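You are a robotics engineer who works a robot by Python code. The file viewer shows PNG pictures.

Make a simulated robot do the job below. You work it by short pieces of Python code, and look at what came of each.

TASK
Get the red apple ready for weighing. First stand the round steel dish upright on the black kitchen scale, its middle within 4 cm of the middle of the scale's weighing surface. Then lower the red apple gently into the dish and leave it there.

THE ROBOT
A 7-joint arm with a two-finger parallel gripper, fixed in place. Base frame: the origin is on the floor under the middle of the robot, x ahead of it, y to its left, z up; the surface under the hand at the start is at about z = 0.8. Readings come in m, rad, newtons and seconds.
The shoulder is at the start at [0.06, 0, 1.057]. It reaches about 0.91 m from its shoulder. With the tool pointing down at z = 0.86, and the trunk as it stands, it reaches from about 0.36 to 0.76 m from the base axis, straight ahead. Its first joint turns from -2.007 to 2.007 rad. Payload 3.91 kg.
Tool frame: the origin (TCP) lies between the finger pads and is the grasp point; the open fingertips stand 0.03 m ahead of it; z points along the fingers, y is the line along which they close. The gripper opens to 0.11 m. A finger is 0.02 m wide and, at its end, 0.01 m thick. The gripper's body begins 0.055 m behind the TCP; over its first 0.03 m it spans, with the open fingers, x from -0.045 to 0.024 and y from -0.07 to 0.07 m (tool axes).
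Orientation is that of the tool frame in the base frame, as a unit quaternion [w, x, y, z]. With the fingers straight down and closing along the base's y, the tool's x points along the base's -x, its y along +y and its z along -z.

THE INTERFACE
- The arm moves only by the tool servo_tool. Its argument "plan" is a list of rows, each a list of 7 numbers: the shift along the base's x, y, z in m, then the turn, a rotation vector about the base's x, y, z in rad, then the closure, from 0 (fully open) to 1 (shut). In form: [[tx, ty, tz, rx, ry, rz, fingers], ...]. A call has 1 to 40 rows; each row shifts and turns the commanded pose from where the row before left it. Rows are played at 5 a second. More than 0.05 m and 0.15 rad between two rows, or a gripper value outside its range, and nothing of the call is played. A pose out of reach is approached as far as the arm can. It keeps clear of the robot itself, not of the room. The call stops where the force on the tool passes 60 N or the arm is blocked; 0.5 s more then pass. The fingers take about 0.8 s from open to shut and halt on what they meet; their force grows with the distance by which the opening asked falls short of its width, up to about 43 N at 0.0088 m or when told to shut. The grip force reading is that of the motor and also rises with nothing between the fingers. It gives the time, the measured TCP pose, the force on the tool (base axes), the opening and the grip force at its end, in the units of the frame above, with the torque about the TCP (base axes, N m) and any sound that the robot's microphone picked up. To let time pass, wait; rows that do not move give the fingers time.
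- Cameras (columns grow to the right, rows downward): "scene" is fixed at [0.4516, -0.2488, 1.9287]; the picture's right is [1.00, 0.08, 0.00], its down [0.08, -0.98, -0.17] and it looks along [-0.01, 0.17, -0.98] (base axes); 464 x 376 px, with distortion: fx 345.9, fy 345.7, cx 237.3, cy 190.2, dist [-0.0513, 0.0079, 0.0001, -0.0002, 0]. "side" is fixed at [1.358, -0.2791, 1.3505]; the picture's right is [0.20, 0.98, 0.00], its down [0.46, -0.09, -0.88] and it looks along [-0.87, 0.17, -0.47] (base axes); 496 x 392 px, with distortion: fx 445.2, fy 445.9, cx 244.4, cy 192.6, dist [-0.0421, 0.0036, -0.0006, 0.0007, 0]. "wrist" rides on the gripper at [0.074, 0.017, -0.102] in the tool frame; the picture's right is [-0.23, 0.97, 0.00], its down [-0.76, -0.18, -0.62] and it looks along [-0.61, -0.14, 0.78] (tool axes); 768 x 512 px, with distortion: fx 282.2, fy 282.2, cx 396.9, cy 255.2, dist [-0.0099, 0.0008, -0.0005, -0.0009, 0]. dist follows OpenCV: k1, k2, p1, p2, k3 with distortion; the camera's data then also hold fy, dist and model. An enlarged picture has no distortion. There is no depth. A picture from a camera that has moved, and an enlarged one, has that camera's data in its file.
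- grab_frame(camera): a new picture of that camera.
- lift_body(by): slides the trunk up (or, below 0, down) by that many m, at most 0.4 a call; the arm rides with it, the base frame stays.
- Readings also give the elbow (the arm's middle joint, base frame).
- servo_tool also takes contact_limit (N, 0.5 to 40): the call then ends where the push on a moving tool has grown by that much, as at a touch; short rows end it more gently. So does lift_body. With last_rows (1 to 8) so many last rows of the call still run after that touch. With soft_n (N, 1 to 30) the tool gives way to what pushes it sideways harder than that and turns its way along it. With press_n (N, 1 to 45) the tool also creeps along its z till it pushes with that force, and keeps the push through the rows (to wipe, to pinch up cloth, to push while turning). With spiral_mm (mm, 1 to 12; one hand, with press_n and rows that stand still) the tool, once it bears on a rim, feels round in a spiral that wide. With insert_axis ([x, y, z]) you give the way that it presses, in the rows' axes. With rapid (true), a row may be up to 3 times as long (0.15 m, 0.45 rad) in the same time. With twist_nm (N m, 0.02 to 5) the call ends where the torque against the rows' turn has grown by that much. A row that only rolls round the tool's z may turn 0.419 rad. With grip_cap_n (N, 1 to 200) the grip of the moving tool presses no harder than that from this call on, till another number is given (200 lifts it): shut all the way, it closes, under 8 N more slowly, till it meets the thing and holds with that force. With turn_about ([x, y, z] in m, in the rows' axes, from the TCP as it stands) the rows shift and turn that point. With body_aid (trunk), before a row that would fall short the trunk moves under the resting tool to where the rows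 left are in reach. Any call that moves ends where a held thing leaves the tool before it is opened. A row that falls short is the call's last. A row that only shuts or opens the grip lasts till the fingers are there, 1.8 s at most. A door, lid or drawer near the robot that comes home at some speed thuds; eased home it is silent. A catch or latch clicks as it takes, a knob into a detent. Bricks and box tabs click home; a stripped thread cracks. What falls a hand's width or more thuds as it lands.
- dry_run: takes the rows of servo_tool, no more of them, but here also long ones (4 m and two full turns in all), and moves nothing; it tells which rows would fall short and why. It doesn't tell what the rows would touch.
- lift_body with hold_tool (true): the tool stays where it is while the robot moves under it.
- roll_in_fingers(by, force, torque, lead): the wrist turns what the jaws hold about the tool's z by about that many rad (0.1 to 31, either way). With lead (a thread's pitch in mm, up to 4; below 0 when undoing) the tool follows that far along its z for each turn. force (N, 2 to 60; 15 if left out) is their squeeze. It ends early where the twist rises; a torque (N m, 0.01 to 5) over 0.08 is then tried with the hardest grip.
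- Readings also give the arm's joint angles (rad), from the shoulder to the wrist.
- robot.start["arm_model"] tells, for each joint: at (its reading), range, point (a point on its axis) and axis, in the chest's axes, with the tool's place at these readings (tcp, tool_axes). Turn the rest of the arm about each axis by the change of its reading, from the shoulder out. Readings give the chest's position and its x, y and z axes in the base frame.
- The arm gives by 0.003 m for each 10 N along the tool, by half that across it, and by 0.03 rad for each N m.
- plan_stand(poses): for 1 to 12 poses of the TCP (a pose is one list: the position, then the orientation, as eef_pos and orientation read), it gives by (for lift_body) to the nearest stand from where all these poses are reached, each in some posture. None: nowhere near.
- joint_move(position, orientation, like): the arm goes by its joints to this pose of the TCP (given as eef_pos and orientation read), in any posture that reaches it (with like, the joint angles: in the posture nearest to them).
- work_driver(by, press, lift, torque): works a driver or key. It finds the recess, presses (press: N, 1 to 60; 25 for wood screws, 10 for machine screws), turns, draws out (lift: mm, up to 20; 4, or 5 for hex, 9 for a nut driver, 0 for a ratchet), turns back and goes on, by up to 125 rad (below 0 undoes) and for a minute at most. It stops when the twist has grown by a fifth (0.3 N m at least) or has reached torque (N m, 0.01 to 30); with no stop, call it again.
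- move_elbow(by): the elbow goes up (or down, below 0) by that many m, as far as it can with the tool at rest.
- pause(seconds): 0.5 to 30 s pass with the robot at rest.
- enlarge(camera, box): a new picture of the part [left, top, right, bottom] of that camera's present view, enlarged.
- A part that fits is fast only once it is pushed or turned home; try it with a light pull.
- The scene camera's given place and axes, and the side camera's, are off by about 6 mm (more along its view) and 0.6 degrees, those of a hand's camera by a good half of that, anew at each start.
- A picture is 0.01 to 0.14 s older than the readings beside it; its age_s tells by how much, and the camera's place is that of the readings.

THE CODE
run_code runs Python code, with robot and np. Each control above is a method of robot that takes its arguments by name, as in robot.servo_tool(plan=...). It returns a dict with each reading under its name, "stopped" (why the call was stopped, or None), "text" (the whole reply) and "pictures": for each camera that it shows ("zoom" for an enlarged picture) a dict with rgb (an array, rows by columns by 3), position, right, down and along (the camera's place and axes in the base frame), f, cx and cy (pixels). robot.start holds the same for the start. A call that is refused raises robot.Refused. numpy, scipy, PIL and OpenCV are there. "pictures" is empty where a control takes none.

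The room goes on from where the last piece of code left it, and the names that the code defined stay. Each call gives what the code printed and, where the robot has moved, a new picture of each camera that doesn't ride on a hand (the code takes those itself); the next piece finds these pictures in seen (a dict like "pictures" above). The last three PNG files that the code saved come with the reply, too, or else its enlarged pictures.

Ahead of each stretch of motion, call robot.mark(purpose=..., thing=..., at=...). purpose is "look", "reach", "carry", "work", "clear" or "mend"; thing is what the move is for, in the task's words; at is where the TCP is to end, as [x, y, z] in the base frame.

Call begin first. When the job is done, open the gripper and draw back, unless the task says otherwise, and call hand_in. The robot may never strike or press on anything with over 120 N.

Request:
begin()

```text
The code runs in /workdir/runs/start0.
clock: 0.0
eef_pos: [0.6333, 0.1542, 1.1001]
orientation: [0.0, -0.001, 1.0, 0.0]
wrist_force: [0.7, -0.4, 0.5]
torque: [0.02, -0.03, -0.01]
gripper_width: 0.1098
grip_force: 0.0
joint angles: [-0.202, 0.71, 0.126, 1.058, -0.084, 1.379, 0.314]
elbow: [0.3349, 0.0634, 1.3281]
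trunk travel left (down, up): [-0.642, 0.348]
chest position: [-0.0, 0.0003, 1.0577]
chest axes: [[1.0, 0.0, -0.0002], [0.0, 1.0, -0.0001], [0.0002, 0.0001, 1.0]]
at 0 s; pictures: scene, side
```

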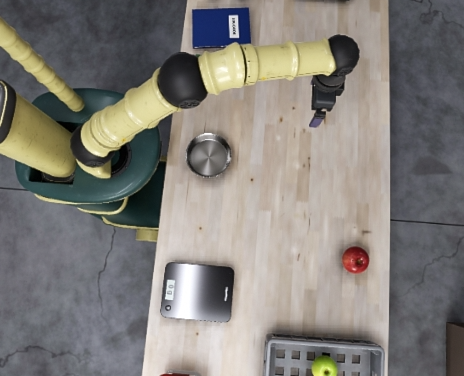

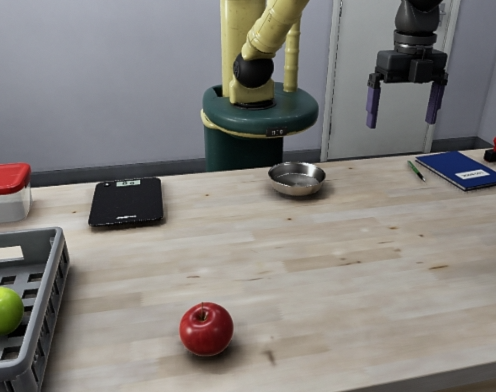

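```python
import numpy as np, cv2
from PIL import Image
print(robot.start.keys())
print(robot.start['arm_model'])
for k,p in robot.start['pictures'].items(): print(k,{a:b for a,b in p.items() if a!='rgb'})
z1=robot.enlarge(camera='scene',box=[170,115,250,195])['pictures']['zoom']
z2=robot.enlarge(camera='scene',box=[148,243,248,343])['pictures']['zoom']
z3=robot.enlarge(camera='scene',box=[320,225,390,295])['pictures']['zoom']
for z in (z1,z2,z3): print(z['rgb'].shape,{a:b for a,b in z.items() if a!='rgb'})
```

```text
dict_keys(['stopped', 'text', 'clock', 'eef_pos', 'orientation', 'wrist_force', 'torque', 'gripper_width', 'grip_force', 'joint angles', 'elbow', 'trunk travel left (down, up)', 'chest position', 'chest axes', 'pictures', 'arm_model'])
{'at': [-0.20281, 0.70965, 0.12636, 1.05749, -0.08343, 1.37898, 0.31451], 'range': [[-1.95477, 1.95477], [-0.31416, 2.70526], [-2.56563, 2.56563], [0.03491, 2.56563], [-2.86234, 2.86234], [-2.00713, 2.00713], [-3.00197, 3.00197]], 'point': [[0.0598, -0.0001, -0.0998], [0.0598, -0.0001, 0.0002], [0.1341, 0.0152, 0.0887], [0.3344, 0.0612, 0.2708], [0.4352, 0.0907, 0.2885], [0.6329, 0.1551, 0.2482], [0.6329, 0.1551, 0.1782]], 'axis': [[0.0002, 0.0001, -1.0], [-0.2013, 0.9795, 0.0], [0.6381, 0.1311, 0.7587], [-0.2934, 0.9525, 0.0821], [0.9335, 0.3039, -0.1903], [-0.3095, 0.9509, 0.0004], [0.0002, 0.0005, -1.0]], 'slides': [False, False, False, False, False, False, False], 'tcp': [0.6329, 0.1552, 0.0432], 'tool_axes': [[-1.0, -0.0002, -0.0002], [-0.0002, 1.0, 0.0005], [0.0002, 0.0005, -1.0]]}
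scene {'position': array([ 0.4516, -0.2488,  1.9287]), 'right': array([0.997 , 0.0776, 0.    ]), 'down': array([ 0.0764, -0.9816, -0.175 ]), 'along': array([-0.0136,  0.1744, -0.9846]), 'f': 345.9, 'cx': 237.3, 'cy': 190.2, 'fy': 345.7, 'dist': array([-0.0513,  0.0079,  0.0001, -0.0002,  0.    ]), 'model': 'radial', 'age_s': 0.072}
wrist {'position': array([0.5594, 0.1734, 1.2009]), 'right': array([2.265e-01, 9.740e-01, 2.000e-04]), 'down': array([ 0.7626, -0.1775,  0.6219]), 'along': array([ 0.6059, -0.1407, -0.7831]), 'f': 282.2, 'cx': 396.9, 'cy': 255.2, 'fy': 282.2, 'dist': array([-0.0099,  0.0008, -0.0005, -0.0009,  0.    ]), 'model': 'radial', 'age_s': 0.036}
side {'position': array([ 1.358 , -0.2791,  1.3505]), 'right': array([0.1962, 0.9806, 0.    ]), 'down': array([ 0.4613, -0.0923, -0.8824]), 'along': array([-0.8653,  0.1732, -0.4704]), 'f': 445.2, 'cx': 244.4, 'cy': 192.6, 'fy': 445.9, 'dist': array([-0.0421,  0.0036, -0.0006,  0.0007,  0.    ]), 'model': 'radial', 'age_s': 0.09}
(380, 464, 3) {'position': array([ 0.4516, -0.2488,  1.9287]), 'right': array([0.997 , 0.0776, 0.    ]), 'down': array([ 0.0764, -0.9816, -0.175 ]), 'along': array([-0.0136,  0.1744, -0.9846]), 'f': 1637.1, 'cx': 361.6, 'cy': 357.4, 'age_s': 0.072}
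(380, 464, 3) {'position': array([ 0.4516, -0.2488,  1.9287]), 'right': array([0.997 , 0.0776, 0.    ]), 'down': array([ 0.0764, -0.9816, -0.175 ]), 'along': array([-0.0136,  0.1744, -0.9846]), 'f': 1289.4, 'cx': 380.4, 'cy': -197.4, 'age_s': 0.072}
(380, 464, 3) {'position': array([ 0.4516, -0.2488,  1.9287]), 'right': array([0.997 , 0.0776, 0.    ]), 'down': array([ 0.0764, -0.9816, -0.175 ]), 'along': array([-0.0136,  0.1744, -0.9846]), 'f': 1841.3, 'cx': -401.6, 'cy': -186.1, 'age_s': 0.072}
at 0 s; pictures: 002_zoom.png, 003_zoom.png, 004_zoom.png
```

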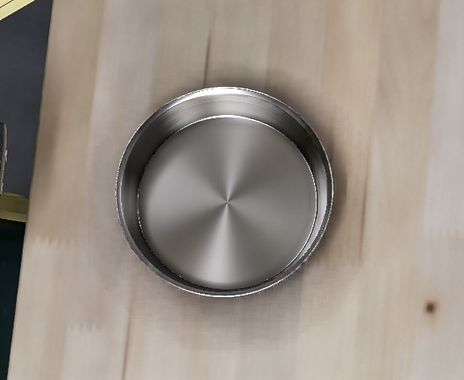

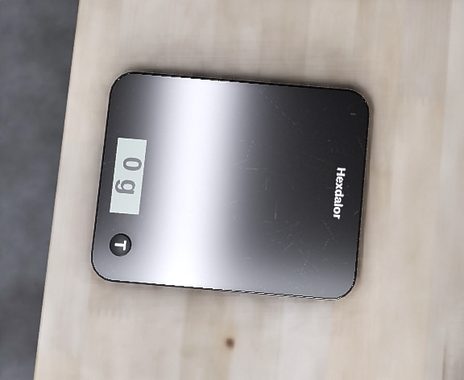

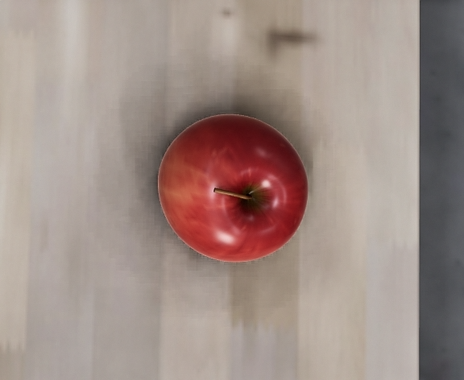

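```python
s1=robot.enlarge(camera='side',box=[256,145,338,210])['pictures']['zoom']
s2=robot.enlarge(camera='side',box=[75,160,180,243])['pictures']['zoom']
s3=robot.enlarge(camera='side',box=[161,293,251,364])['pictures']['zoom']
for z in (s1,s2,s3): print(z['rgb'].shape,{a:b for a,b in z.items() if a in('f','cx','cy')})
```

```text
(388, 496, 3) {'f': 2657.5, 'cx': -66.3, 'cy': 283.9}
(388, 496, 3) {'f': 2070.5, 'cx': 794.8, 'cy': 152.0}
(388, 496, 3) {'f': 2393.0, 'cx': 456.4, 'cy': -540.1}
at 0 s; pictures: 005_zoom.png, 006_zoom.png, 007_zoom.png
```

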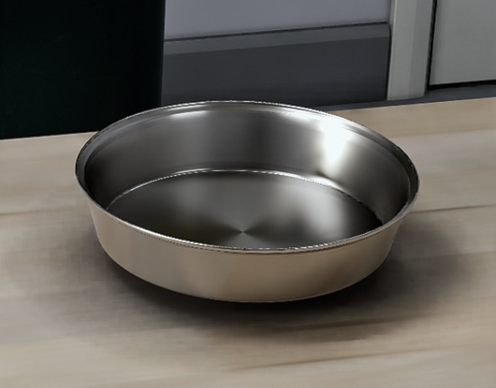

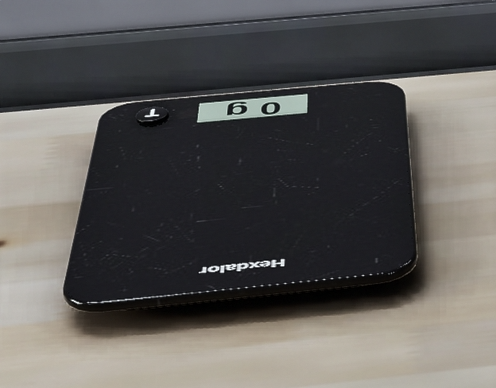

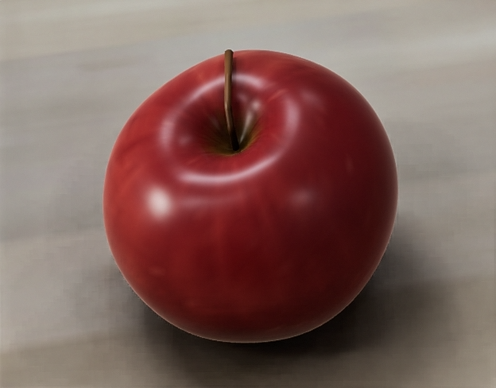

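```python
w0=robot.grab_frame(camera='wrist')['pictures']['wrist']
Image.fromarray(w0['rgb']).save('w0.png')
Image.fromarray(robot.start['pictures']['scene']['rgb']).resize((1160,940),Image.LANCZOS).save('sc.png')
```

```text
at 0 s; pictures: w0.png, sc.png
```

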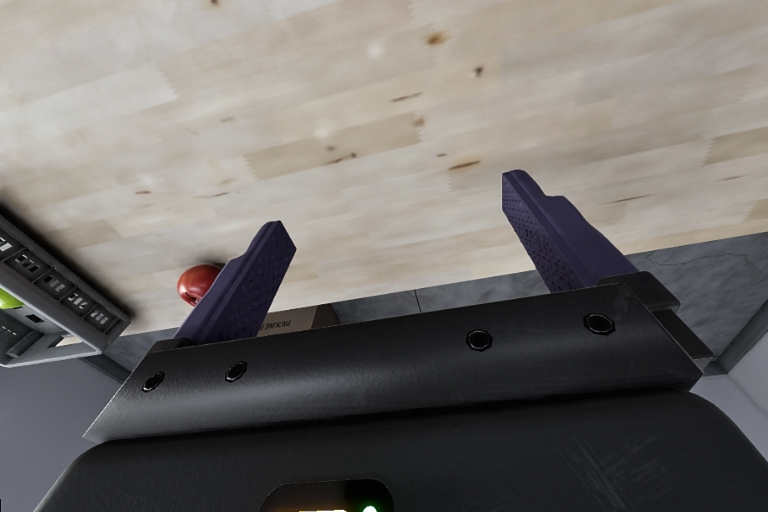

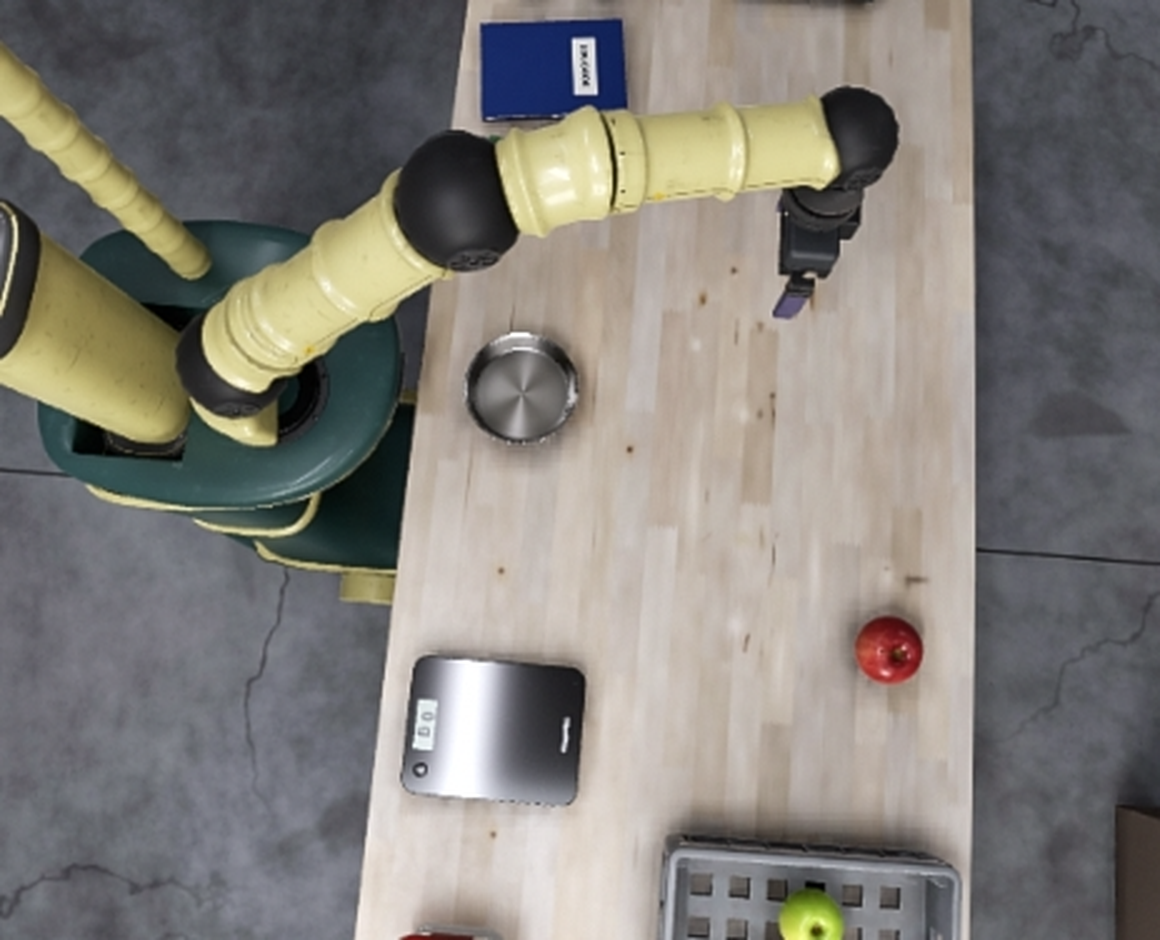

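```python
from scipy.spatial.transform import Rotation as R
from scipy.optimize import least_squares
def ray(p,u,v):
    fx=p['f'];fy=p.get('fy',fx)
    if 'dist' in p and p['dist'] is not None:
        K=np.array([[fx,0,p['cx']],[0,fy,p['cy']],[0,0,1.]])
        x,y=cv2.undistortPoints(np.array([[[u,v]]],float),K,np.array(p['dist'],float))[0,0]
    else: x,y=(u-p['cx'])/fx,(v-p['cy'])/fy
    d=x*np.array(p['right'])+y*np.array(p['down'])+np.array(p['along'])
    return np.array(p['position']),d/np.linalg.norm(d)
def onz(p,u,v,z):
    o,d=ray(p,u,v); return o+d*(z-o[2])/d[2]
def tri(*obs):
    A=np.zeros((3,3));b=np.zeros(3);rs=[ray(*o) for o in obs]
    for o,d in rs:
        M=np.eye(3)-np.outer(d,d);A+=M;b+=M@o
    X=np.linalg.solve(A,b)
    return X.round(4),[round(float(np.linalg.norm(np.cross(X-o,d))),4) for o,d in rs]
def proj(p,X):
    X=np.atleast_2d(X)-p['position']
    c=np.stack([X@p['right'],X@p['down'],X@p['along']],1)
    fx=p['f'];fy=p.get('fy',fx)
    K=np.array([[fx,0,p['cx']],[0,fy,p['cy']],[0,0,1.]])
    return cv2.projectPoints(c,np.zeros(3),np.zeros(3),K,np.array(p.get('dist',np.zeros(5)),float))[0][:,0]
np.set_printoptions(precision=4,suppress=True)
print('dish floor centre',tri((z1,227,201),(s1,243,232)))
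print('T',tri((z2,120,245),(s2,152,114)))
print('disp corners',tri((z2,118,138),(s2,306,94)),tri((z2,145,140),(s2,307,112.5)),tri((z2,139,214),(s2,197,122.5)),tri((z2,112,212),(s2,199,103)))
print('logo',tri((z2,341,168),(s2,285,263)),tri((z2,337,219),(s2,198,270)))
print('stem top',tri((z3,215,190),(s3,228,52)))
print('apple centre',tri((z3,233,188),(s3,251,196)))
sc=robot.start['pictures']['scene'];sd=robot.start['pictures']['side']
print('knot',tri((z2,230,343),(s2,0,243)))
def fitcirc(obs,x0):
    def res(x):
        return np.concatenate([[np.linalg.norm(onz(p,u,v,x[2])[:2]-x[:2])-x[3] for u,v in pts] for p,pts in obs])
    r=least_squares(res,x0);return r.x,np.abs(r.fun).max()
print('rim',fitcirc([(z1,[(116,192),(334,192),(225,87),(225,297)]),(s1,[(76,168),(419,182),(235,101),(260,253)])],[.35,.05,.83,.07]))
print('floor',fitcirc([(z1,[(137,202),(317,202),(227,115),(227,289)]),(s1,[(235,170),(108,207),(335,186),(150,181)])],[.35,.05,.8,.06]))
for uv in [(112,70),(372,91),(355,300),(88,280)]: print(onz(z2,*uv,.822))
```

```text
dish floor centre (array([0.3332, 0.0621, 0.8042]), [0.0067, 0.0067])
T (array([ 0.2498, -0.4359,  0.8124]), [0.0032, 0.0032])
disp corners (array([ 0.2383, -0.3501,  0.811 ]), [0.0036, 0.0036]) (array([ 0.2609, -0.3498,  0.8102]), [0.0039, 0.0039]) (array([ 0.2625, -0.4104,  0.8107]), [0.0032, 0.0032]) (array([ 0.2402, -0.4103,  0.8121]), [0.0032, 0.0032])
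logo (array([ 0.4272, -0.3597,  0.8088]), [0.004, 0.004]) (array([ 0.4273, -0.4016,  0.8097]), [0.0033, 0.0033])
stem top (array([ 0.805 , -0.2436,  0.856 ]), [0.0053, 0.0053])
apple centre (array([ 0.8277, -0.2413,  0.8193]), [0.0056, 0.0056])
knot (array([ 0.3461, -0.5101,  0.7912]), [0.0032, 0.0032])
rim (array([0.3352, 0.0609, 0.8365, 0.0762]), np.float64(0.008135585757086478))
floor (array([0.3339, 0.0611, 0.807 , 0.0636]), np.float64(0.007964964216249301))
[ 0.2291 -0.2979  0.822 ]
[ 0.4483 -0.2982  0.822 ]
[ 0.4476 -0.4653  0.822 ]
[ 0.2287 -0.4667  0.822 ]
at 0 s; pictures: none, as the robot has not moved
```

```python
g1=robot.enlarge(camera='scene',box=[285,70,361,132])['pictures']['zoom']
g2=robot.enlarge(camera='side',box=[355,55,460,137])['pictures']['zoom']
k1=robot.enlarge(camera='scene',box=[235,95,355,195])['pictures']['zoom']
tcp=np.array(robot.start['eef_pos'])
tips=np.array([tcp+[sx*.01,sy*.055,-.03] for sy in(-1,1) for sx in(-1,1)])
print(proj(g1,tips));print(proj(g2,tips));print(proj(w0,tips))
```

```text
[[167.9066 321.3404]
 [213.745  324.7196]
 [177.6192  87.5688]
 [222.5074  90.8088]]
[[ 47.5834 331.4725]
 [ 69.3438 348.1049]
 [295.2908 313.9525]
 [321.6891 329.8422]]
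[[289.2945 219.0073]
 [305.0433 247.962 ]
 [498.8455 174.5717]
 [499.1659 210.1167]]
at 0 s; pictures: 009_zoom.png, 010_zoom.png, 011_zoom.png
```

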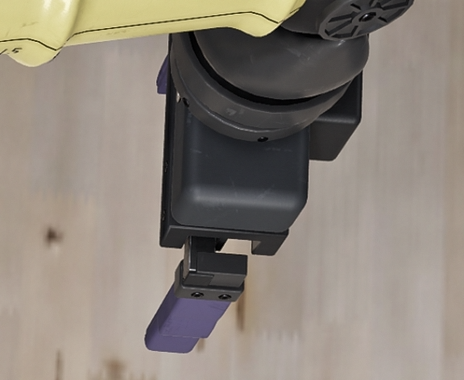

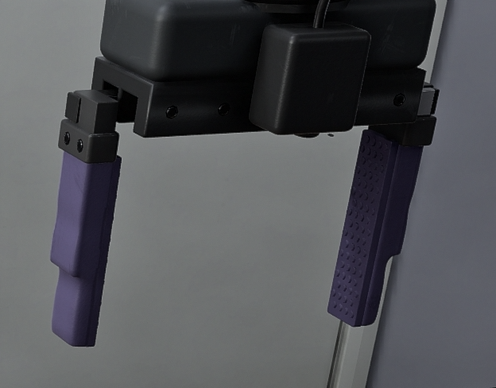

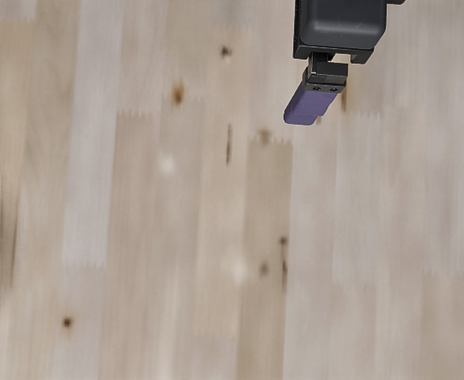

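```python
k2=robot.enlarge(camera='side',box=[275,175,470,330])['pictures']['zoom']
k3=robot.enlarge(camera='wrist',box=[190,0,510,213])['pictures']['zoom']
k4=robot.enlarge(camera='wrist',box=[110,160,330,320])['pictures']['zoom']
```

```text
at 0 s; pictures: 012_zoom.png, 013_zoom.png, 014_zoom.png
```

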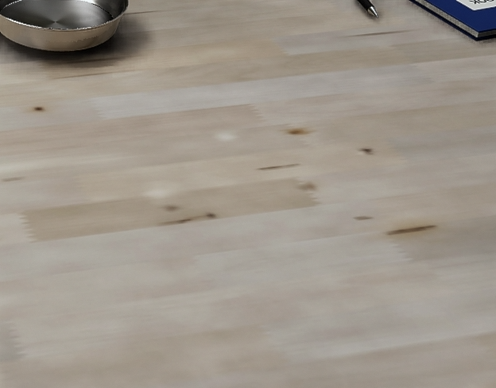

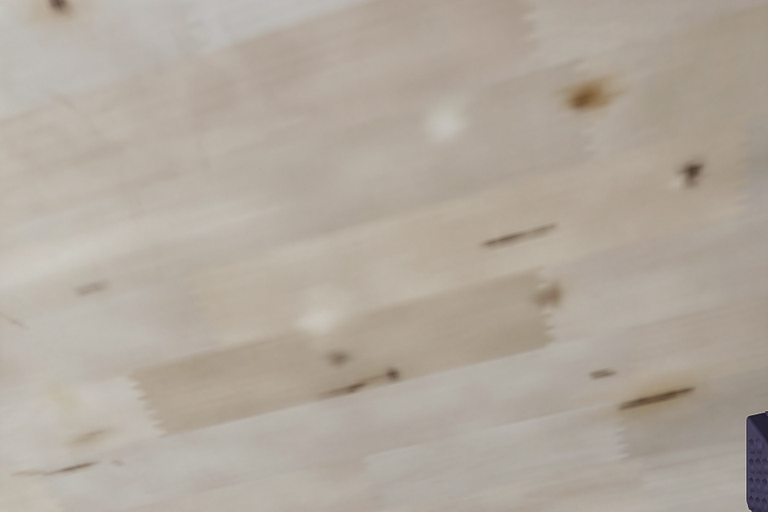

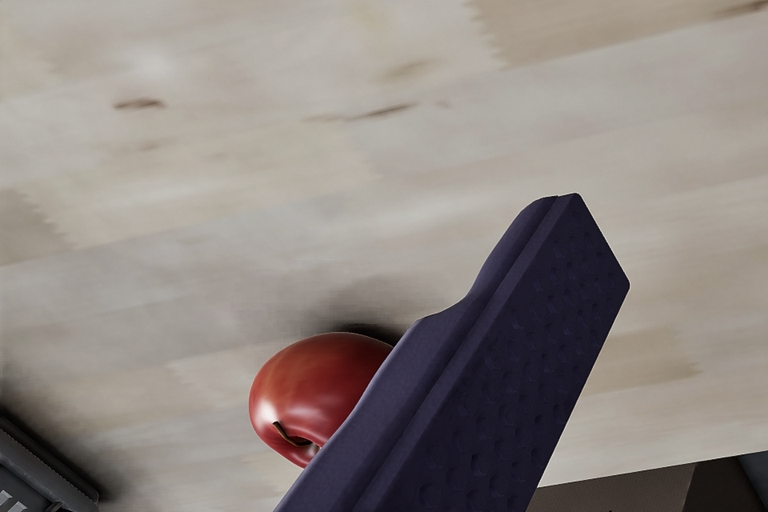

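```python
def Rq(q): return R.from_quat([q[1],q[2],q[3],q[0]])
R0=Rq(robot.start['orientation'])
for p in (z1,z2,z3,g1,k1,sc): p['cam']='scene'
for p in (s1,s2,s3,g2,k2,sd): p['cam']='side'
for p in (w0,k3,k4): p['cam']='wrist'
CI={'scene':0,'side':1,'wrist':2}
def corr(p,c):
    c=c[CI[p['cam']]]
    M=np.stack([p['right'],p['down'],p['along']],1)
    M2=M@R.from_rotvec(c[3:]).as_matrix()
    q=dict(p);q['position']=p['position']+M@c[:3];q['right'],q['down'],q['along']=M2.T
    return q
feats=[ # (on table, obs)
 (1,[(k1,67,322),(k2,38.5,108.5),(k3,58,3)]),
 (1,[(k1,178,95),(k2,296,131.5),(k3,587,97)]),
 (1,[(k1,226,51.5),(k2,367,151),(k3,692,172)]),
 (1,[(k1,283.5,241),(k2,211,215.5),(k3,393,375)]),
 (1,[(k1,264,269),(k2,171,208.5),(k3,338,358)]),
 (1,[(k1,229,145),(k2,278,167),(k3,517,236)]),
 (1,[(z2,230,343),(s2,-1,243)]),
 (0,[(z1,227,201),(s1,243,232)]),
 (0,[(z3,215,190),(s3,228,52),(k4,276,423)]),
 (2,[(z2,118,138),(s2,306,94)]),(2,[(z2,145,140),(s2,307,112.5)]),(2,[(z2,139,214),(s2,197,122.5)]),(2,[(z2,112,212),(s2,199,103)]),
 (2,[(z2,341,168),(s2,285,263)]),(2,[(z2,337,219),(s2,198,270)]),
]
# finger corners: (sx, sy, outer), obs
fing=[((-1,-1,0),[(k4,578,193)]),((1,-1,0),[(k4,631,286),(g2,95,346)]),((-1,1,0),[(w0,502.5,173.5),(g2,328,312),(g1,157,93)]),((1,1,0),[(w0,502,209),(g2,353,327)]),
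      ((-1,-1,1),[(g1,145,350),(g2,52,333)]),((1,-1,1),[(g1,191,354),(g2,73,347)])]
def solveBA(feats,fing_sets,extra=None):
    X0=np.array([tri(*f[1])[0] for f in feats])
    def res(x):
        c=x[:18].reshape(3,6);zt,zs,gap,wd,th,ln=x[18:24];X=x[24:].reshape(-1,3);r=[]
        for i,s in enumerate((1,1,.55)):
            r+=list(c[i,:3]/(s*np.array([.004,.004,.007])))+list(c[i,3:]/(s*.007))
        r+=[(zt-.8)/.02,gap/.002,(wd-.01)/.0005,(th-.01)/.001,(ln-.03)/.001]
        for (k,obs),P in zip(feats,X):
            for p,u,v in obs:
                o,d=ray(corr(p,c),u,v); r+=list(np.cross(P-o,d)/.0007)
            if k==1:r.append((P[2]-zt)/.0003)
            if k==2:r.append((P[2]-zs)/.0005)
        for (T,Rt,w,fg) in fing_sets:
          for (sx,sy,ou),obs in fg:
            P=T+Rt.apply([-sx*wd,sy*(w/2+gap+ou*th),ln])
            for p,u,v in obs:
                o,d=ray(corr(p,c),u,v); r+=list(np.cross(P-o,d)/.0008)
        if extra: r+=extra(c,zt,zs)
        return np.array(r)
    s=least_squares(res,np.r_[np.zeros(18),.8,.82,0,.01,.01,.03,X0.ravel()],x_scale=.01)
    cov=np.linalg.inv(s.jac.T@s.jac);sg=np.sqrt(np.diag(cov))
    print('cost',s.cost,'max',np.abs(s.fun).max());print(s.x[:18].reshape(3,6));print(s.x[18:24],sg[18:24])
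    print(np.c_[s.x[24:].reshape(-1,3),sg[24:].reshape(-1,3)])
    return s.x[:18].reshape(3,6),s.x[18],s.x[19]
C,zt,zs=solveBA(feats,[(tcp,R0,.1098,fing)])
cc=lambda p:corr(p,C)
print('rim',fitcirc([(cc(z1),[(116,192),(334,192),(225,87),(225,297)]),(cc(s1),[(76,168),(419,182),(235,101),(260,253)])],[.35,.05,.83,.07]))
print('floor',fitcirc([(cc(z1),[(137,202),(317,202),(227,115),(227,289)]),(cc(s1),[(235,170),(108,207),(335,186),(150,181)])],[.35,.05,.8,.06]))
for uv in [(112,70),(372,91),(355,300),(88,280)]: print(onz(cc(z2),*uv,zs))
print('apple',tri((cc(z3),233,188),(cc(s3),251,196)))
```

```text
cost 9.807131911243504 max 1.4985837496880148
[[ 0.0031  0.0007 -0.0044  0.0011  0.0072 -0.007 ]
 [-0.006  -0.0012  0.0067 -0.001  -0.0034 -0.001 ]
 [ 0.0017 -0.0007  0.0051  0.0001 -0.0011 -0.0018]]
[0.7998 0.8177 0.0012 0.0098 0.0094 0.0297] [0.0019 0.0021 0.0004 0.0003 0.0007 0.0009]
[[ 0.4928 -0.0074  0.7998  0.0012  0.0011  0.0019]
 [ 0.5779  0.2137  0.7998  0.0009  0.0009  0.0019]
 [ 0.6194  0.2602  0.7998  0.0009  0.001   0.0019]
 [ 0.6813  0.0838  0.7998  0.0009  0.0008  0.0019]
 [ 0.665   0.056   0.7997  0.0009  0.0009  0.0019]
 [ 0.6273  0.1701  0.7998  0.0008  0.0008  0.0019]
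 [ 0.3609 -0.5116  0.7998  0.0024  0.0036  0.0019]
 [ 0.3431  0.0543  0.8114  0.0019  0.0013  0.0023]
 [ 0.8147 -0.2464  0.8683  0.0016  0.0021  0.0018]
 [ 0.2521 -0.354   0.8177  0.0026  0.0029  0.0021]
 [ 0.2749 -0.3535  0.8176  0.0025  0.0029  0.0021]
 [ 0.2767 -0.4134  0.8177  0.0026  0.0031  0.0021]
 [ 0.254  -0.4135  0.818   0.0027  0.0032  0.0021]
 [ 0.4406 -0.3625  0.8176  0.0019  0.0028  0.0021]
 [ 0.4406 -0.4038  0.8179  0.002   0.003   0.0021]]
rim (array([0.3441, 0.0537, 0.8413, 0.0754]), np.float64(0.0012997589106173435))
floor (array([0.3433, 0.0546, 0.812 , 0.0637]), np.float64(0.0014024802222253607))
[ 0.2404 -0.2988  0.8177]
[ 0.461  -0.2978  0.8177]
[ 0.4612 -0.4662  0.8177]
[ 0.241  -0.4685  0.8177]
apple (array([ 0.8373, -0.244 ,  0.8333]), [0.0001, 0.0001])
at 0 s; pictures: none, as the robot has not moved
```

```python
def circ(c,r,z,n=120):
    t=np.linspace(0,2*np.pi,n);return np.c_[c[0]+r*np.cos(t),c[1]+r*np.sin(t),np.full(n,z)]
def overlay(p,curves,name,k=2):
    im=cv2.resize(p['rgb'],None,fx=k,fy=k,interpolation=cv2.INTER_CUBIC)
    im=(255*(im/255.)**.6).astype(np.uint8)
    cols=[(255,0,0),(0,255,0),(0,128,255),(255,255,0),(255,0,255)]
    for i,cv in enumerate(curves):
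        for u,v in proj(cc(p),cv):
            if abs(u)<5000 and abs(v)<5000: cv2.circle(im,(int(round((u+.5)*k-.5)),int(round((v+.5)*k-.5))),1,cols[i%5],-1)
    Image.fromarray(im).save(name)
dc=np.array([.3437,.054])
overlay(s1,[circ(dc,.0754,.8413),circ(dc,.0637,.812),circ(dc,.066,.810)],'o1.png')
for p,pts in ((z3,[(158,188),(308,188),(233,114),(233,262)]),(s3,[(103,200),(398,190),(250,50),(250,342)])):
    print([round(float(np.linalg.norm(np.cross(np.array([.8373,-.244,.8333])-ray(cc(p),u,v)[0],ray(cc(p),u,v)[1]))),4) for u,v in pts])
def quat(Rm):
    q=Rm.as_quat();return [q[3],q[0],q[1],q[2]]
Rd=R.from_matrix(np.diag([-1.,1,-1]))
def dishR(az,tilt):  # az: direction of the grasped rim point from the dish's middle
    return R.from_euler('z',az-90,degrees=True)*R.from_euler('x',-tilt,degrees=True)*Rd
def appleR(yaw,tilt):
    return R.from_euler('z',yaw,degrees=True)*R.from_euler('y',-tilt,degrees=True)*Rd
def longrows(p0,R0_,wps):
    rows=[]
    for p,Rm,g in wps:
        rows.append(list(np.array(p)-p0)+list((Rm*R0_.inv()).as_rotvec())+[g]);p0=np.array(p);R0_=Rm
    return rows
goal=np.array([.365,-.383])
for az in (90,70,50):
    Rg=dishR(az,17);u=np.array([np.cos(np.radians(az)),np.sin(np.radians(az))])
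    G=np.r_[dc+.075*u,.846];P=np.r_[goal+.075*u,.864];zz=Rg.apply([0,0,1])
    print(az,zz,robot.dry_run(plan=longrows(tcp,R0,[(G-.08*zz,Rg,.65),(G,Rg,.65),(G+[0,0,.07],Rg,1),(P+[0,0,.05],Rg,1),(P,Rg,1)]))['text'])
for t in (35,40,45,50):
    Ra=appleR(-17.4,t);zz=Ra.apply([0,0,1]);A=np.array([.8373,-.244,.837])-.01*zz
    print(t,robot.dry_run(plan=longrows(tcp,R0,[(A-.1*zz,Ra,0),(A,Ra,0),(A+[-.02,0,.08],Ra,0)]))['text'])
```

```text
[0.0422, 0.0412, 0.0428, 0.0425]
[0.0423, 0.0428, 0.0411, 0.0397]
90 [ 0.     -0.2924 -0.9563] every row is in reach
70 [-0.1    -0.2747 -0.9563] every row is in reach
50 [-0.1879 -0.224  -0.9563] every row is in reach
35 every row is in reach
40 every row is in reach
45 every row is in reach
50 every row is in reach
at 0 s; pictures: scene, side, o1.png
```

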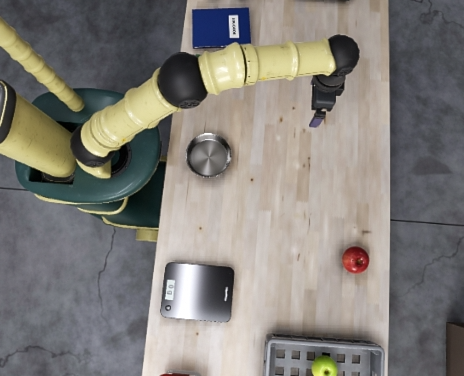

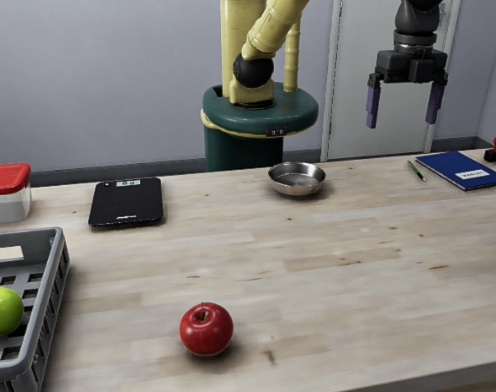

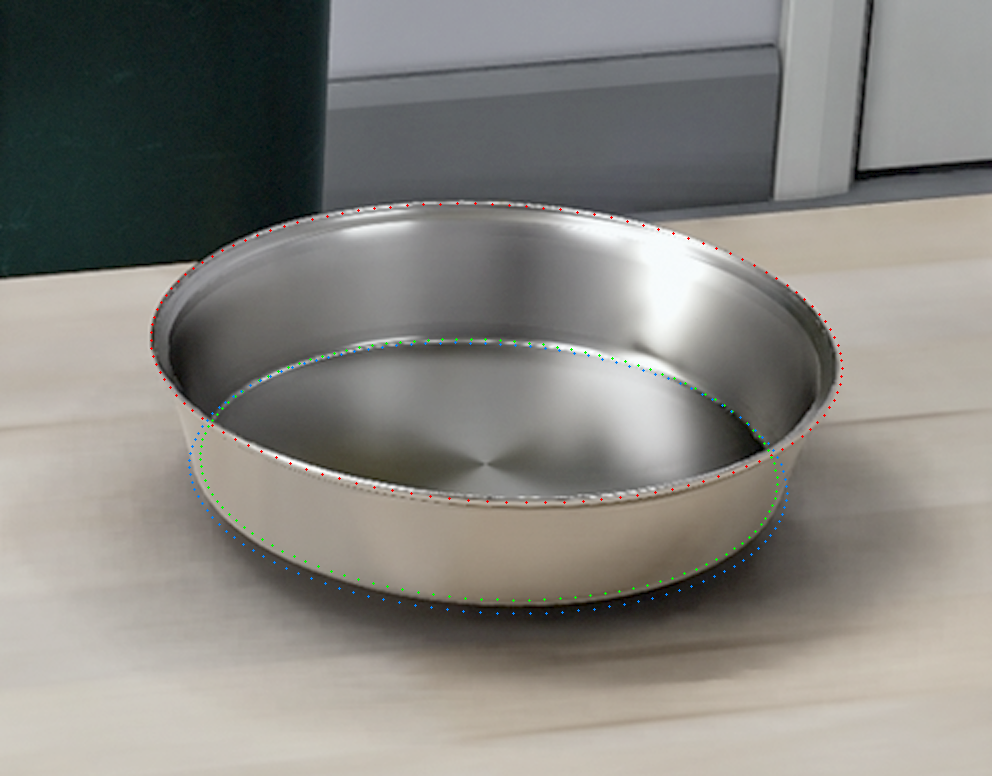

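```python
from scipy.spatial.transform import Slerp
st=robot.start
def bez(P,t):
    P=[np.array(p,float) for p in P]
    while len(P)>1: P=[a*(1-t)+b*t for a,b in zip(P[:-1],P[1:])]
    return P[0]
def sm(t): t=np.clip(t,0,1);return t*t*(3-2*t)
def path(ctrl,R1,g0,g1,n,rot=(0,1),gr=(0,1),start=None):
    s=start or st
    p0=np.array(s['eef_pos']);Ra=Rq(s['orientation'])
    ts=np.linspace(0,1,400);pts=np.array([bez([p0]+list(ctrl),t) for t in ts])
    L=np.r_[0,np.cumsum(np.linalg.norm(np.diff(pts,axis=0),axis=1))];L/=L[-1]
    rv=(R1*Ra.inv()).as_rotvec();rows=[];pp=p0;fp=0
    for i in range(1,n+1):
        t=i/n;s_=sm(t);p=np.array([np.interp(s_,L,pts[:,k]) for k in range(3)])
        f=sm((t-rot[0])/(rot[1]-rot[0]));g=g0+(g1-g0)*np.clip((t-gr[0])/(gr[1]-gr[0]),0,1)
        rows.append([float(x) for x in list(p-pp)+list(rv*(f-fp))+[g]]);pp=p;fp=f
    a=np.array(rows);print('max step',np.linalg.norm(a[:,:3],axis=1).max().round(4),np.linalg.norm(a[:,3:6],axis=1).max().round(3))
    return rows
def go(rows,**k):
    global st
    st=robot.servo_tool(plan=rows,**k);print(st['stopped']);print(st['text']);return st
def pic(cam,box=None):
    p=robot.enlarge(camera=cam,box=box)['pictures']['zoom'] if box else robot.grab_frame(camera=cam)['pictures'][cam]
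    p['cam']=cam;return p
Rg=dishR(90,17);zz=Rg.apply([0,0,1])
G=np.r_[dc+[0,.0728],.841]-.006*zz
pre=G-.06*zz
print(G,pre)
robot.mark(purpose='reach',thing='round steel dish',at=[float(x) for x in G])
go(path([pre-.09*zz,pre],Rg,0,.64,14,rot=(0,.9),gr=(.2,.8)))
w1=pic('wrist');overlay(w1,[circ(dc,.0754,.8413),circ(dc,.0637,.812),circ(dc,0,.8114)],'o1.png')
s4=pic('side',[256,105,376,210])
Image.fromarray(s4['rgb']).save('o2.png')
```

```text
[0.3437 0.1286 0.8467] [0.3437 0.1461 0.9041]
max step 0.0388 0.035
None
clock: 3.2
eef_pos: [0.3428, 0.1469, 0.9034]
orientation: [0.002, 0.001, 0.989, -0.148]
wrist_force: [0.1, 0.1, 0.0]
torque: [-0.01, 0.01, 0.01]
gripper_width: 0.0387
grip_force: 0.0
joint angles: [-0.653, 0.487, -0.024, 2.328, -0.454, 0.55, 1.045]
elbow: [0.2304, 0.1339, 1.3831]
joints allow a turn about the tool's z of: [3.665, -4.887]
trunk travel left (down, up): [-0.642, 0.348]
chest position: [-0.0001, 0.0003, 1.0577]
chest axes: [[1.0, 0.0, -0.0001], [0.0, 1.0, -0.0001], [0.0001, 0.0001, 1.0]]
at 4 s; pictures: scene, side, o1.png, o2.png
```

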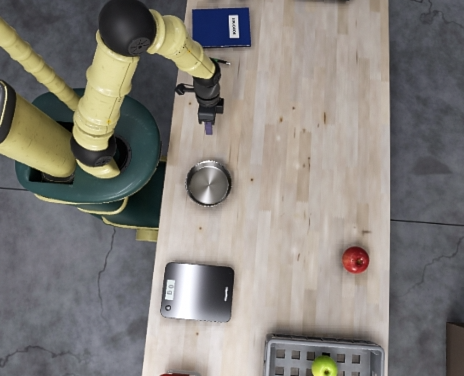

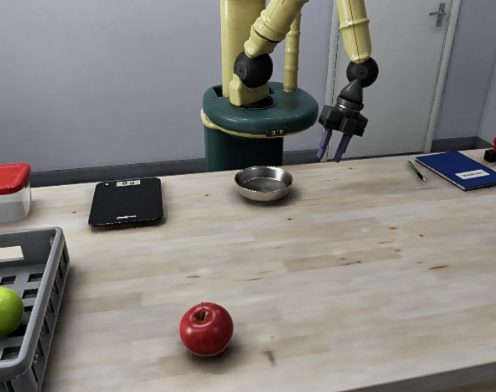

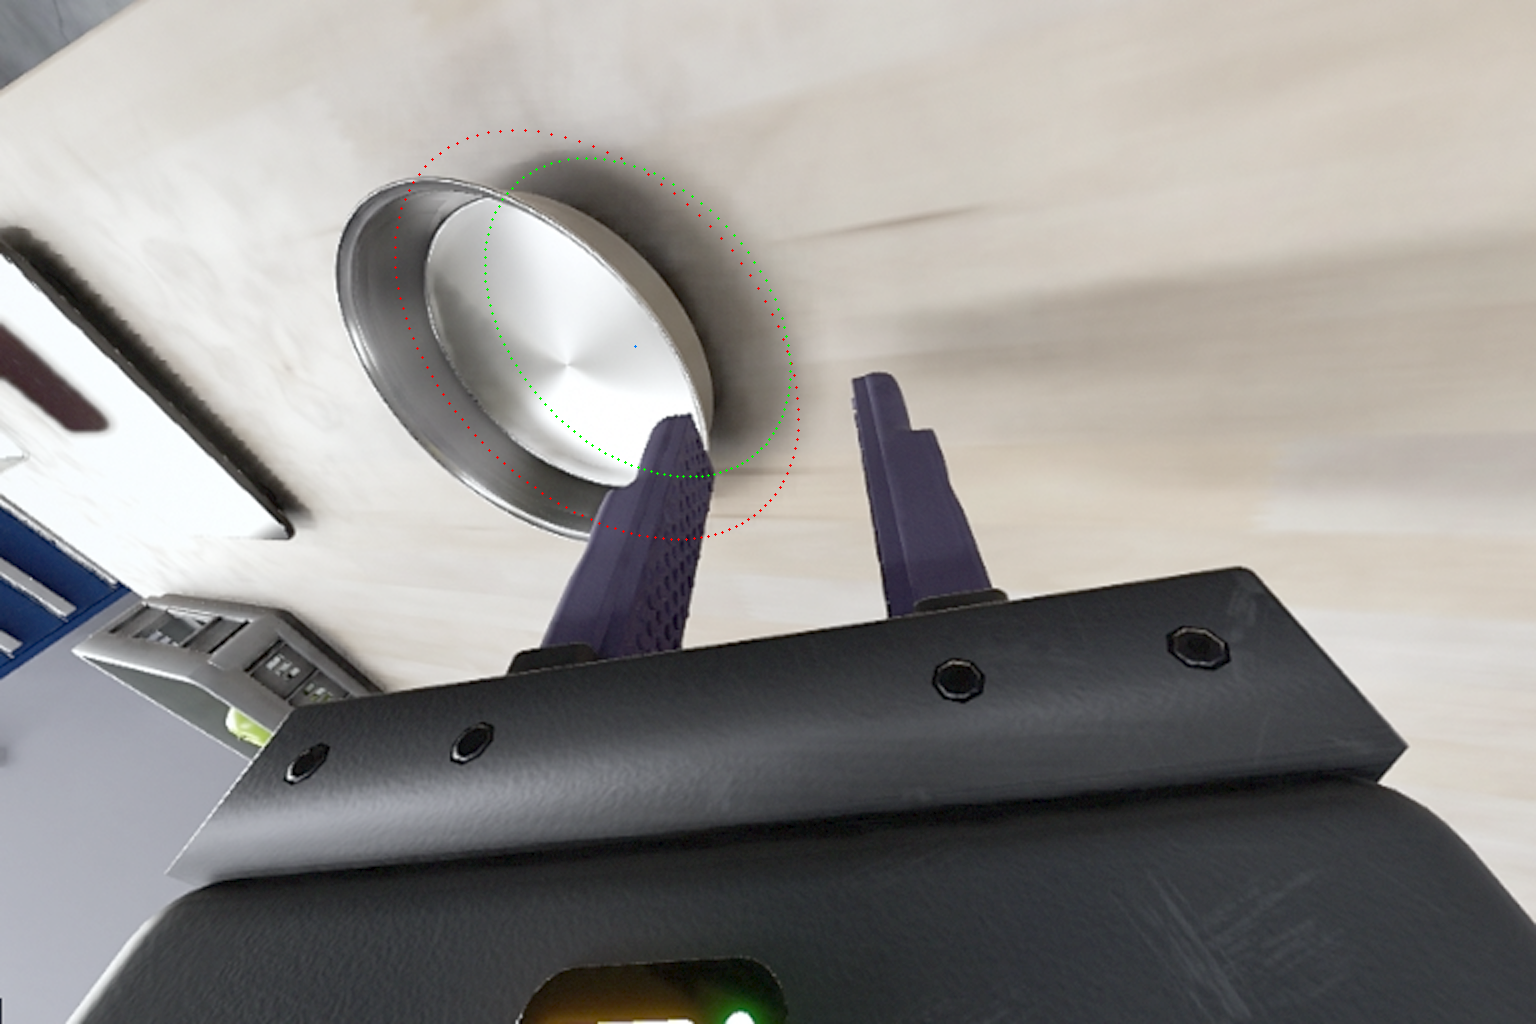

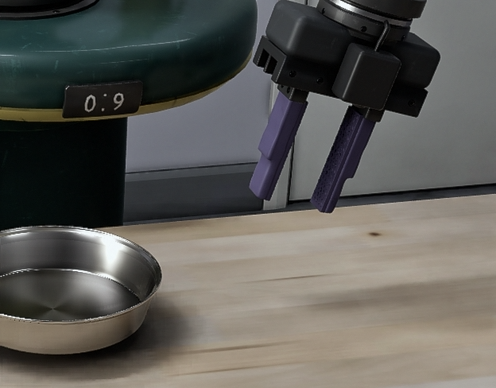

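```python
import time
a1=pic('scene',[170,143,250,223])
time.sleep(1.0)
a2=pic('scene',[170,143,250,223])
b2=pic('side',[222,150,304,215])
r=robot.grab_frame(camera='wrist');w2=r['pictures']['wrist'];w2['cam']='wrist';print(r['text'])
print(np.abs(a1['rgb'].astype(float)-a2['rgb']).mean())
Image.fromarray(np.hstack([a1['rgb'],a2['rgb']])).save('o1.png')
Image.fromarray(b2['rgb']).save('o2.png')
Image.fromarray(w2['rgb']).save('o3.png')
```

```text
taken
0.818165834845735
at 4 s; pictures: o1.png, o2.png, o3.png
```

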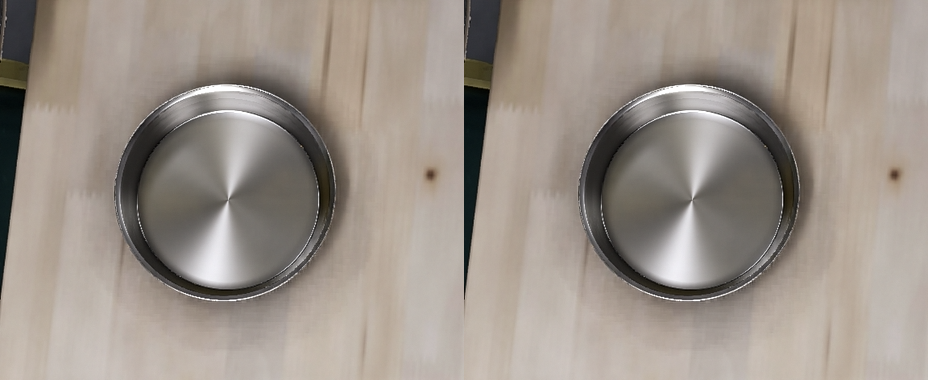

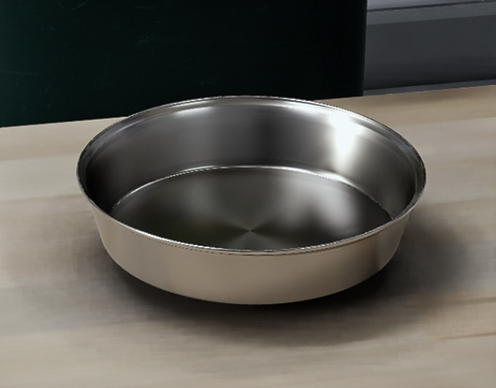

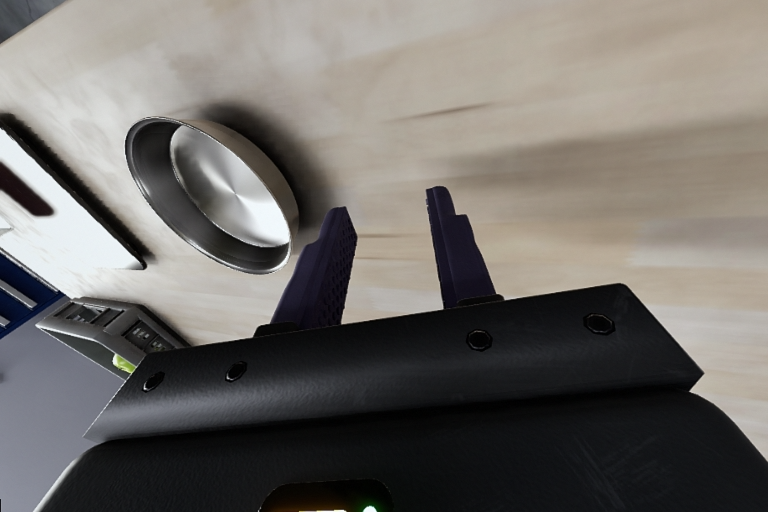

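```python
print(tri((cc(a2),229,199),(cc(b2),251,231)))
print(tri((cc(a2),229,199),(cc(b2),251,231),(cc(w2),234.5,193)))
rim,e=fitcirc([(cc(a2),[(115,192),(336,192),(226,84),(226,301)]),(cc(b2),[(77,168),(426,178),(245,96),(260,254)]),(cc(w2),[(124.5,145),(157,116.5),(262,273.5),(291.5,243),(166,225)])],[.35,-.03,.84,.075]);print(rim,e)
dc=rim[:2]
overlay(w2,[circ(dc,rim[3],rim[2]),circ(dc,.0637,.812),circ(dc,0,.8114)],'o1.png')
p0=np.array(st['eef_pos']);Rn=Rq(st['orientation'])
for az in (90,70,50):
    Rg=dishR(az,17);u=np.array([np.cos(np.radians(az)),np.sin(np.radians(az))])
    G=np.r_[dc+.075*u,.846];P=np.r_[goal+.075*u,.864];zz=Rg.apply([0,0,1])
    print(az,zz,robot.dry_run(plan=longrows(p0,Rn,[(G-.05*zz,Rg,.65),(G,Rg,.65),(G+[0,0,.06],Rg,1),(P+[0,0,.04],Rg,1),(P,Rg,1)]))['text'])
```

```text
(array([ 0.3539, -0.0385,  0.8117]), [0.001, 0.001])
(array([ 0.3539, -0.0393,  0.8133]), [0.0005, 0.0021, 0.0018])
[ 0.3546 -0.0406  0.8427  0.0753] 0.002965949229006476
90 [ 0.     -0.2924 -0.9563] every row is in reach
70 [-0.1    -0.2747 -0.9563] every row is in reach
50 [-0.1879 -0.224  -0.9563] every row is in reach
at 4 s; pictures: scene, side, o1.png
```

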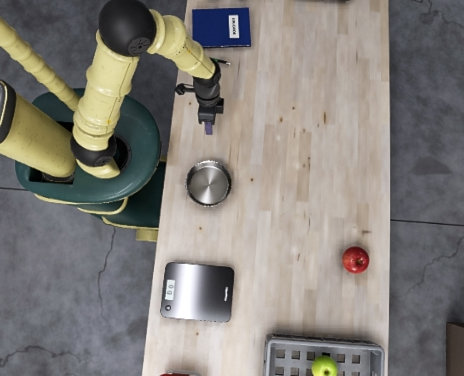

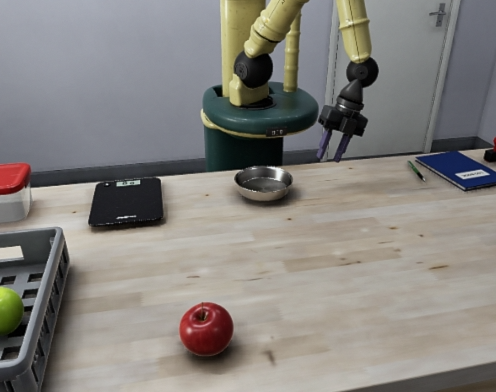

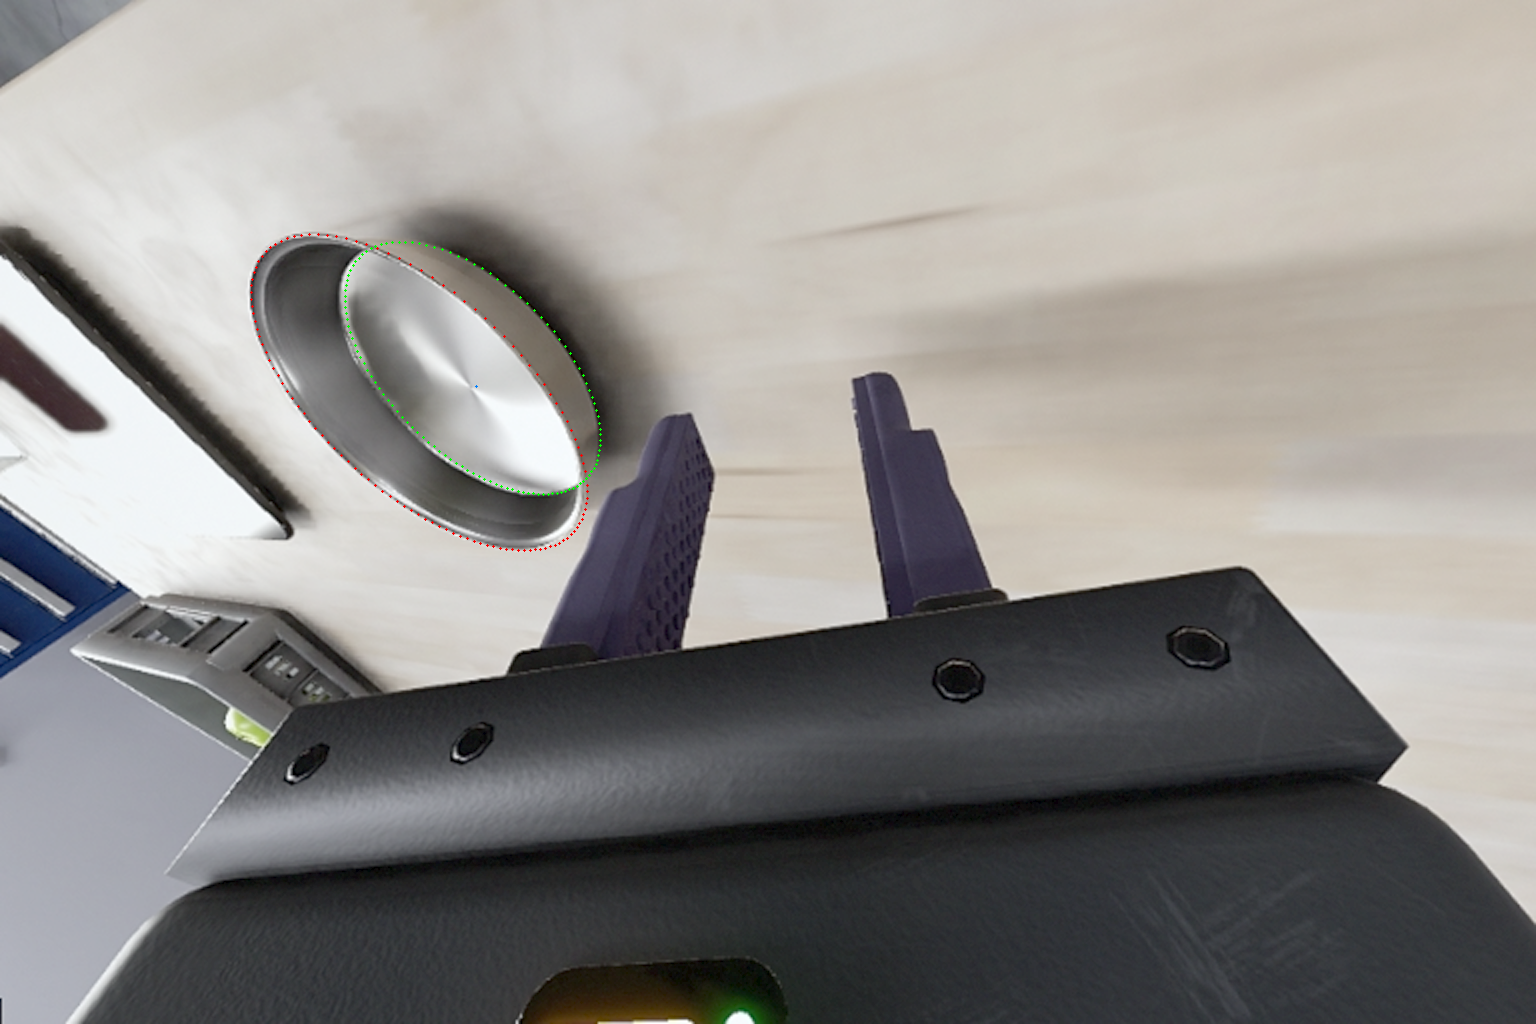

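```python
dc=np.array([.354,-.040])
Rg=dishR(90,17);zz=Rg.apply([0,0,1])
G=np.r_[dc+[0,.0728],.8415]-.006*zz
rows=path([G-.075*zz,G-.06*zz,G],Rg,.64,.64,10)
P=np.array(st['eef_pos'])+np.cumsum(np.array(rows)[:,:3],0)
print(np.c_[P,(P+Rg.apply([0,-.02,.03]))[:,1:]])
robot.mark(purpose='reach',thing='round steel dish',at=[float(x) for x in G])
go(rows)
w3=pic('wrist');overlay(w3,[circ(dc,.0754,.8418),circ(dc,.0637,.812),circ(dc,0,.8114)],'o1.png')
s4=pic('side',[228,125,328,205])
Image.fromarray(s4['rgb']).resize((992,776),Image.BICUBIC).save('o2.png')
```

```text
max step 0.022 0.001
[[0.3433 0.1428 0.9041 0.1149 0.8813]
 [0.3447 0.1317 0.9059 0.1038 0.883 ]
 [0.3467 0.1152 0.908  0.0873 0.8851]
 [0.3491 0.0951 0.9093 0.0672 0.8864]
 [0.3516 0.0733 0.9069 0.0454 0.884 ]
 [0.3533 0.0549 0.8954 0.027  0.8725]
 [0.3539 0.0448 0.8778 0.0169 0.855 ]
 [0.354  0.0392 0.8621 0.0113 0.8392]
 [0.354  0.0358 0.8512 0.0079 0.8284]
 [0.354  0.0346 0.8472 0.0067 0.8244]]
None
clock: 5.9
eef_pos: [0.355, 0.0353, 0.8459]
orientation: [-0.004, 0.0, 0.989, -0.149]
wrist_force: [0.2, -0.6, 0.8]
torque: [0.01, -0.02, -0.02]
gripper_width: 0.0387
grip_force: 0.0
joint angles: [-0.539, 0.635, -0.271, 2.466, -0.67, 0.197, 0.977]
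elbow: [0.2873, 0.125, 1.3478]
joints allow a turn about the tool's z of: [4.014, -4.712]
trunk travel left (down, up): [-0.642, 0.348]
chest position: [0.0001, 0.0004, 1.0577]
chest axes: [[1.0, 0.0, -0.0003], [0.0, 1.0, -0.0002], [0.0003, 0.0002, 1.0]]
at 6 s; pictures: scene, side, o1.png, o2.png
```

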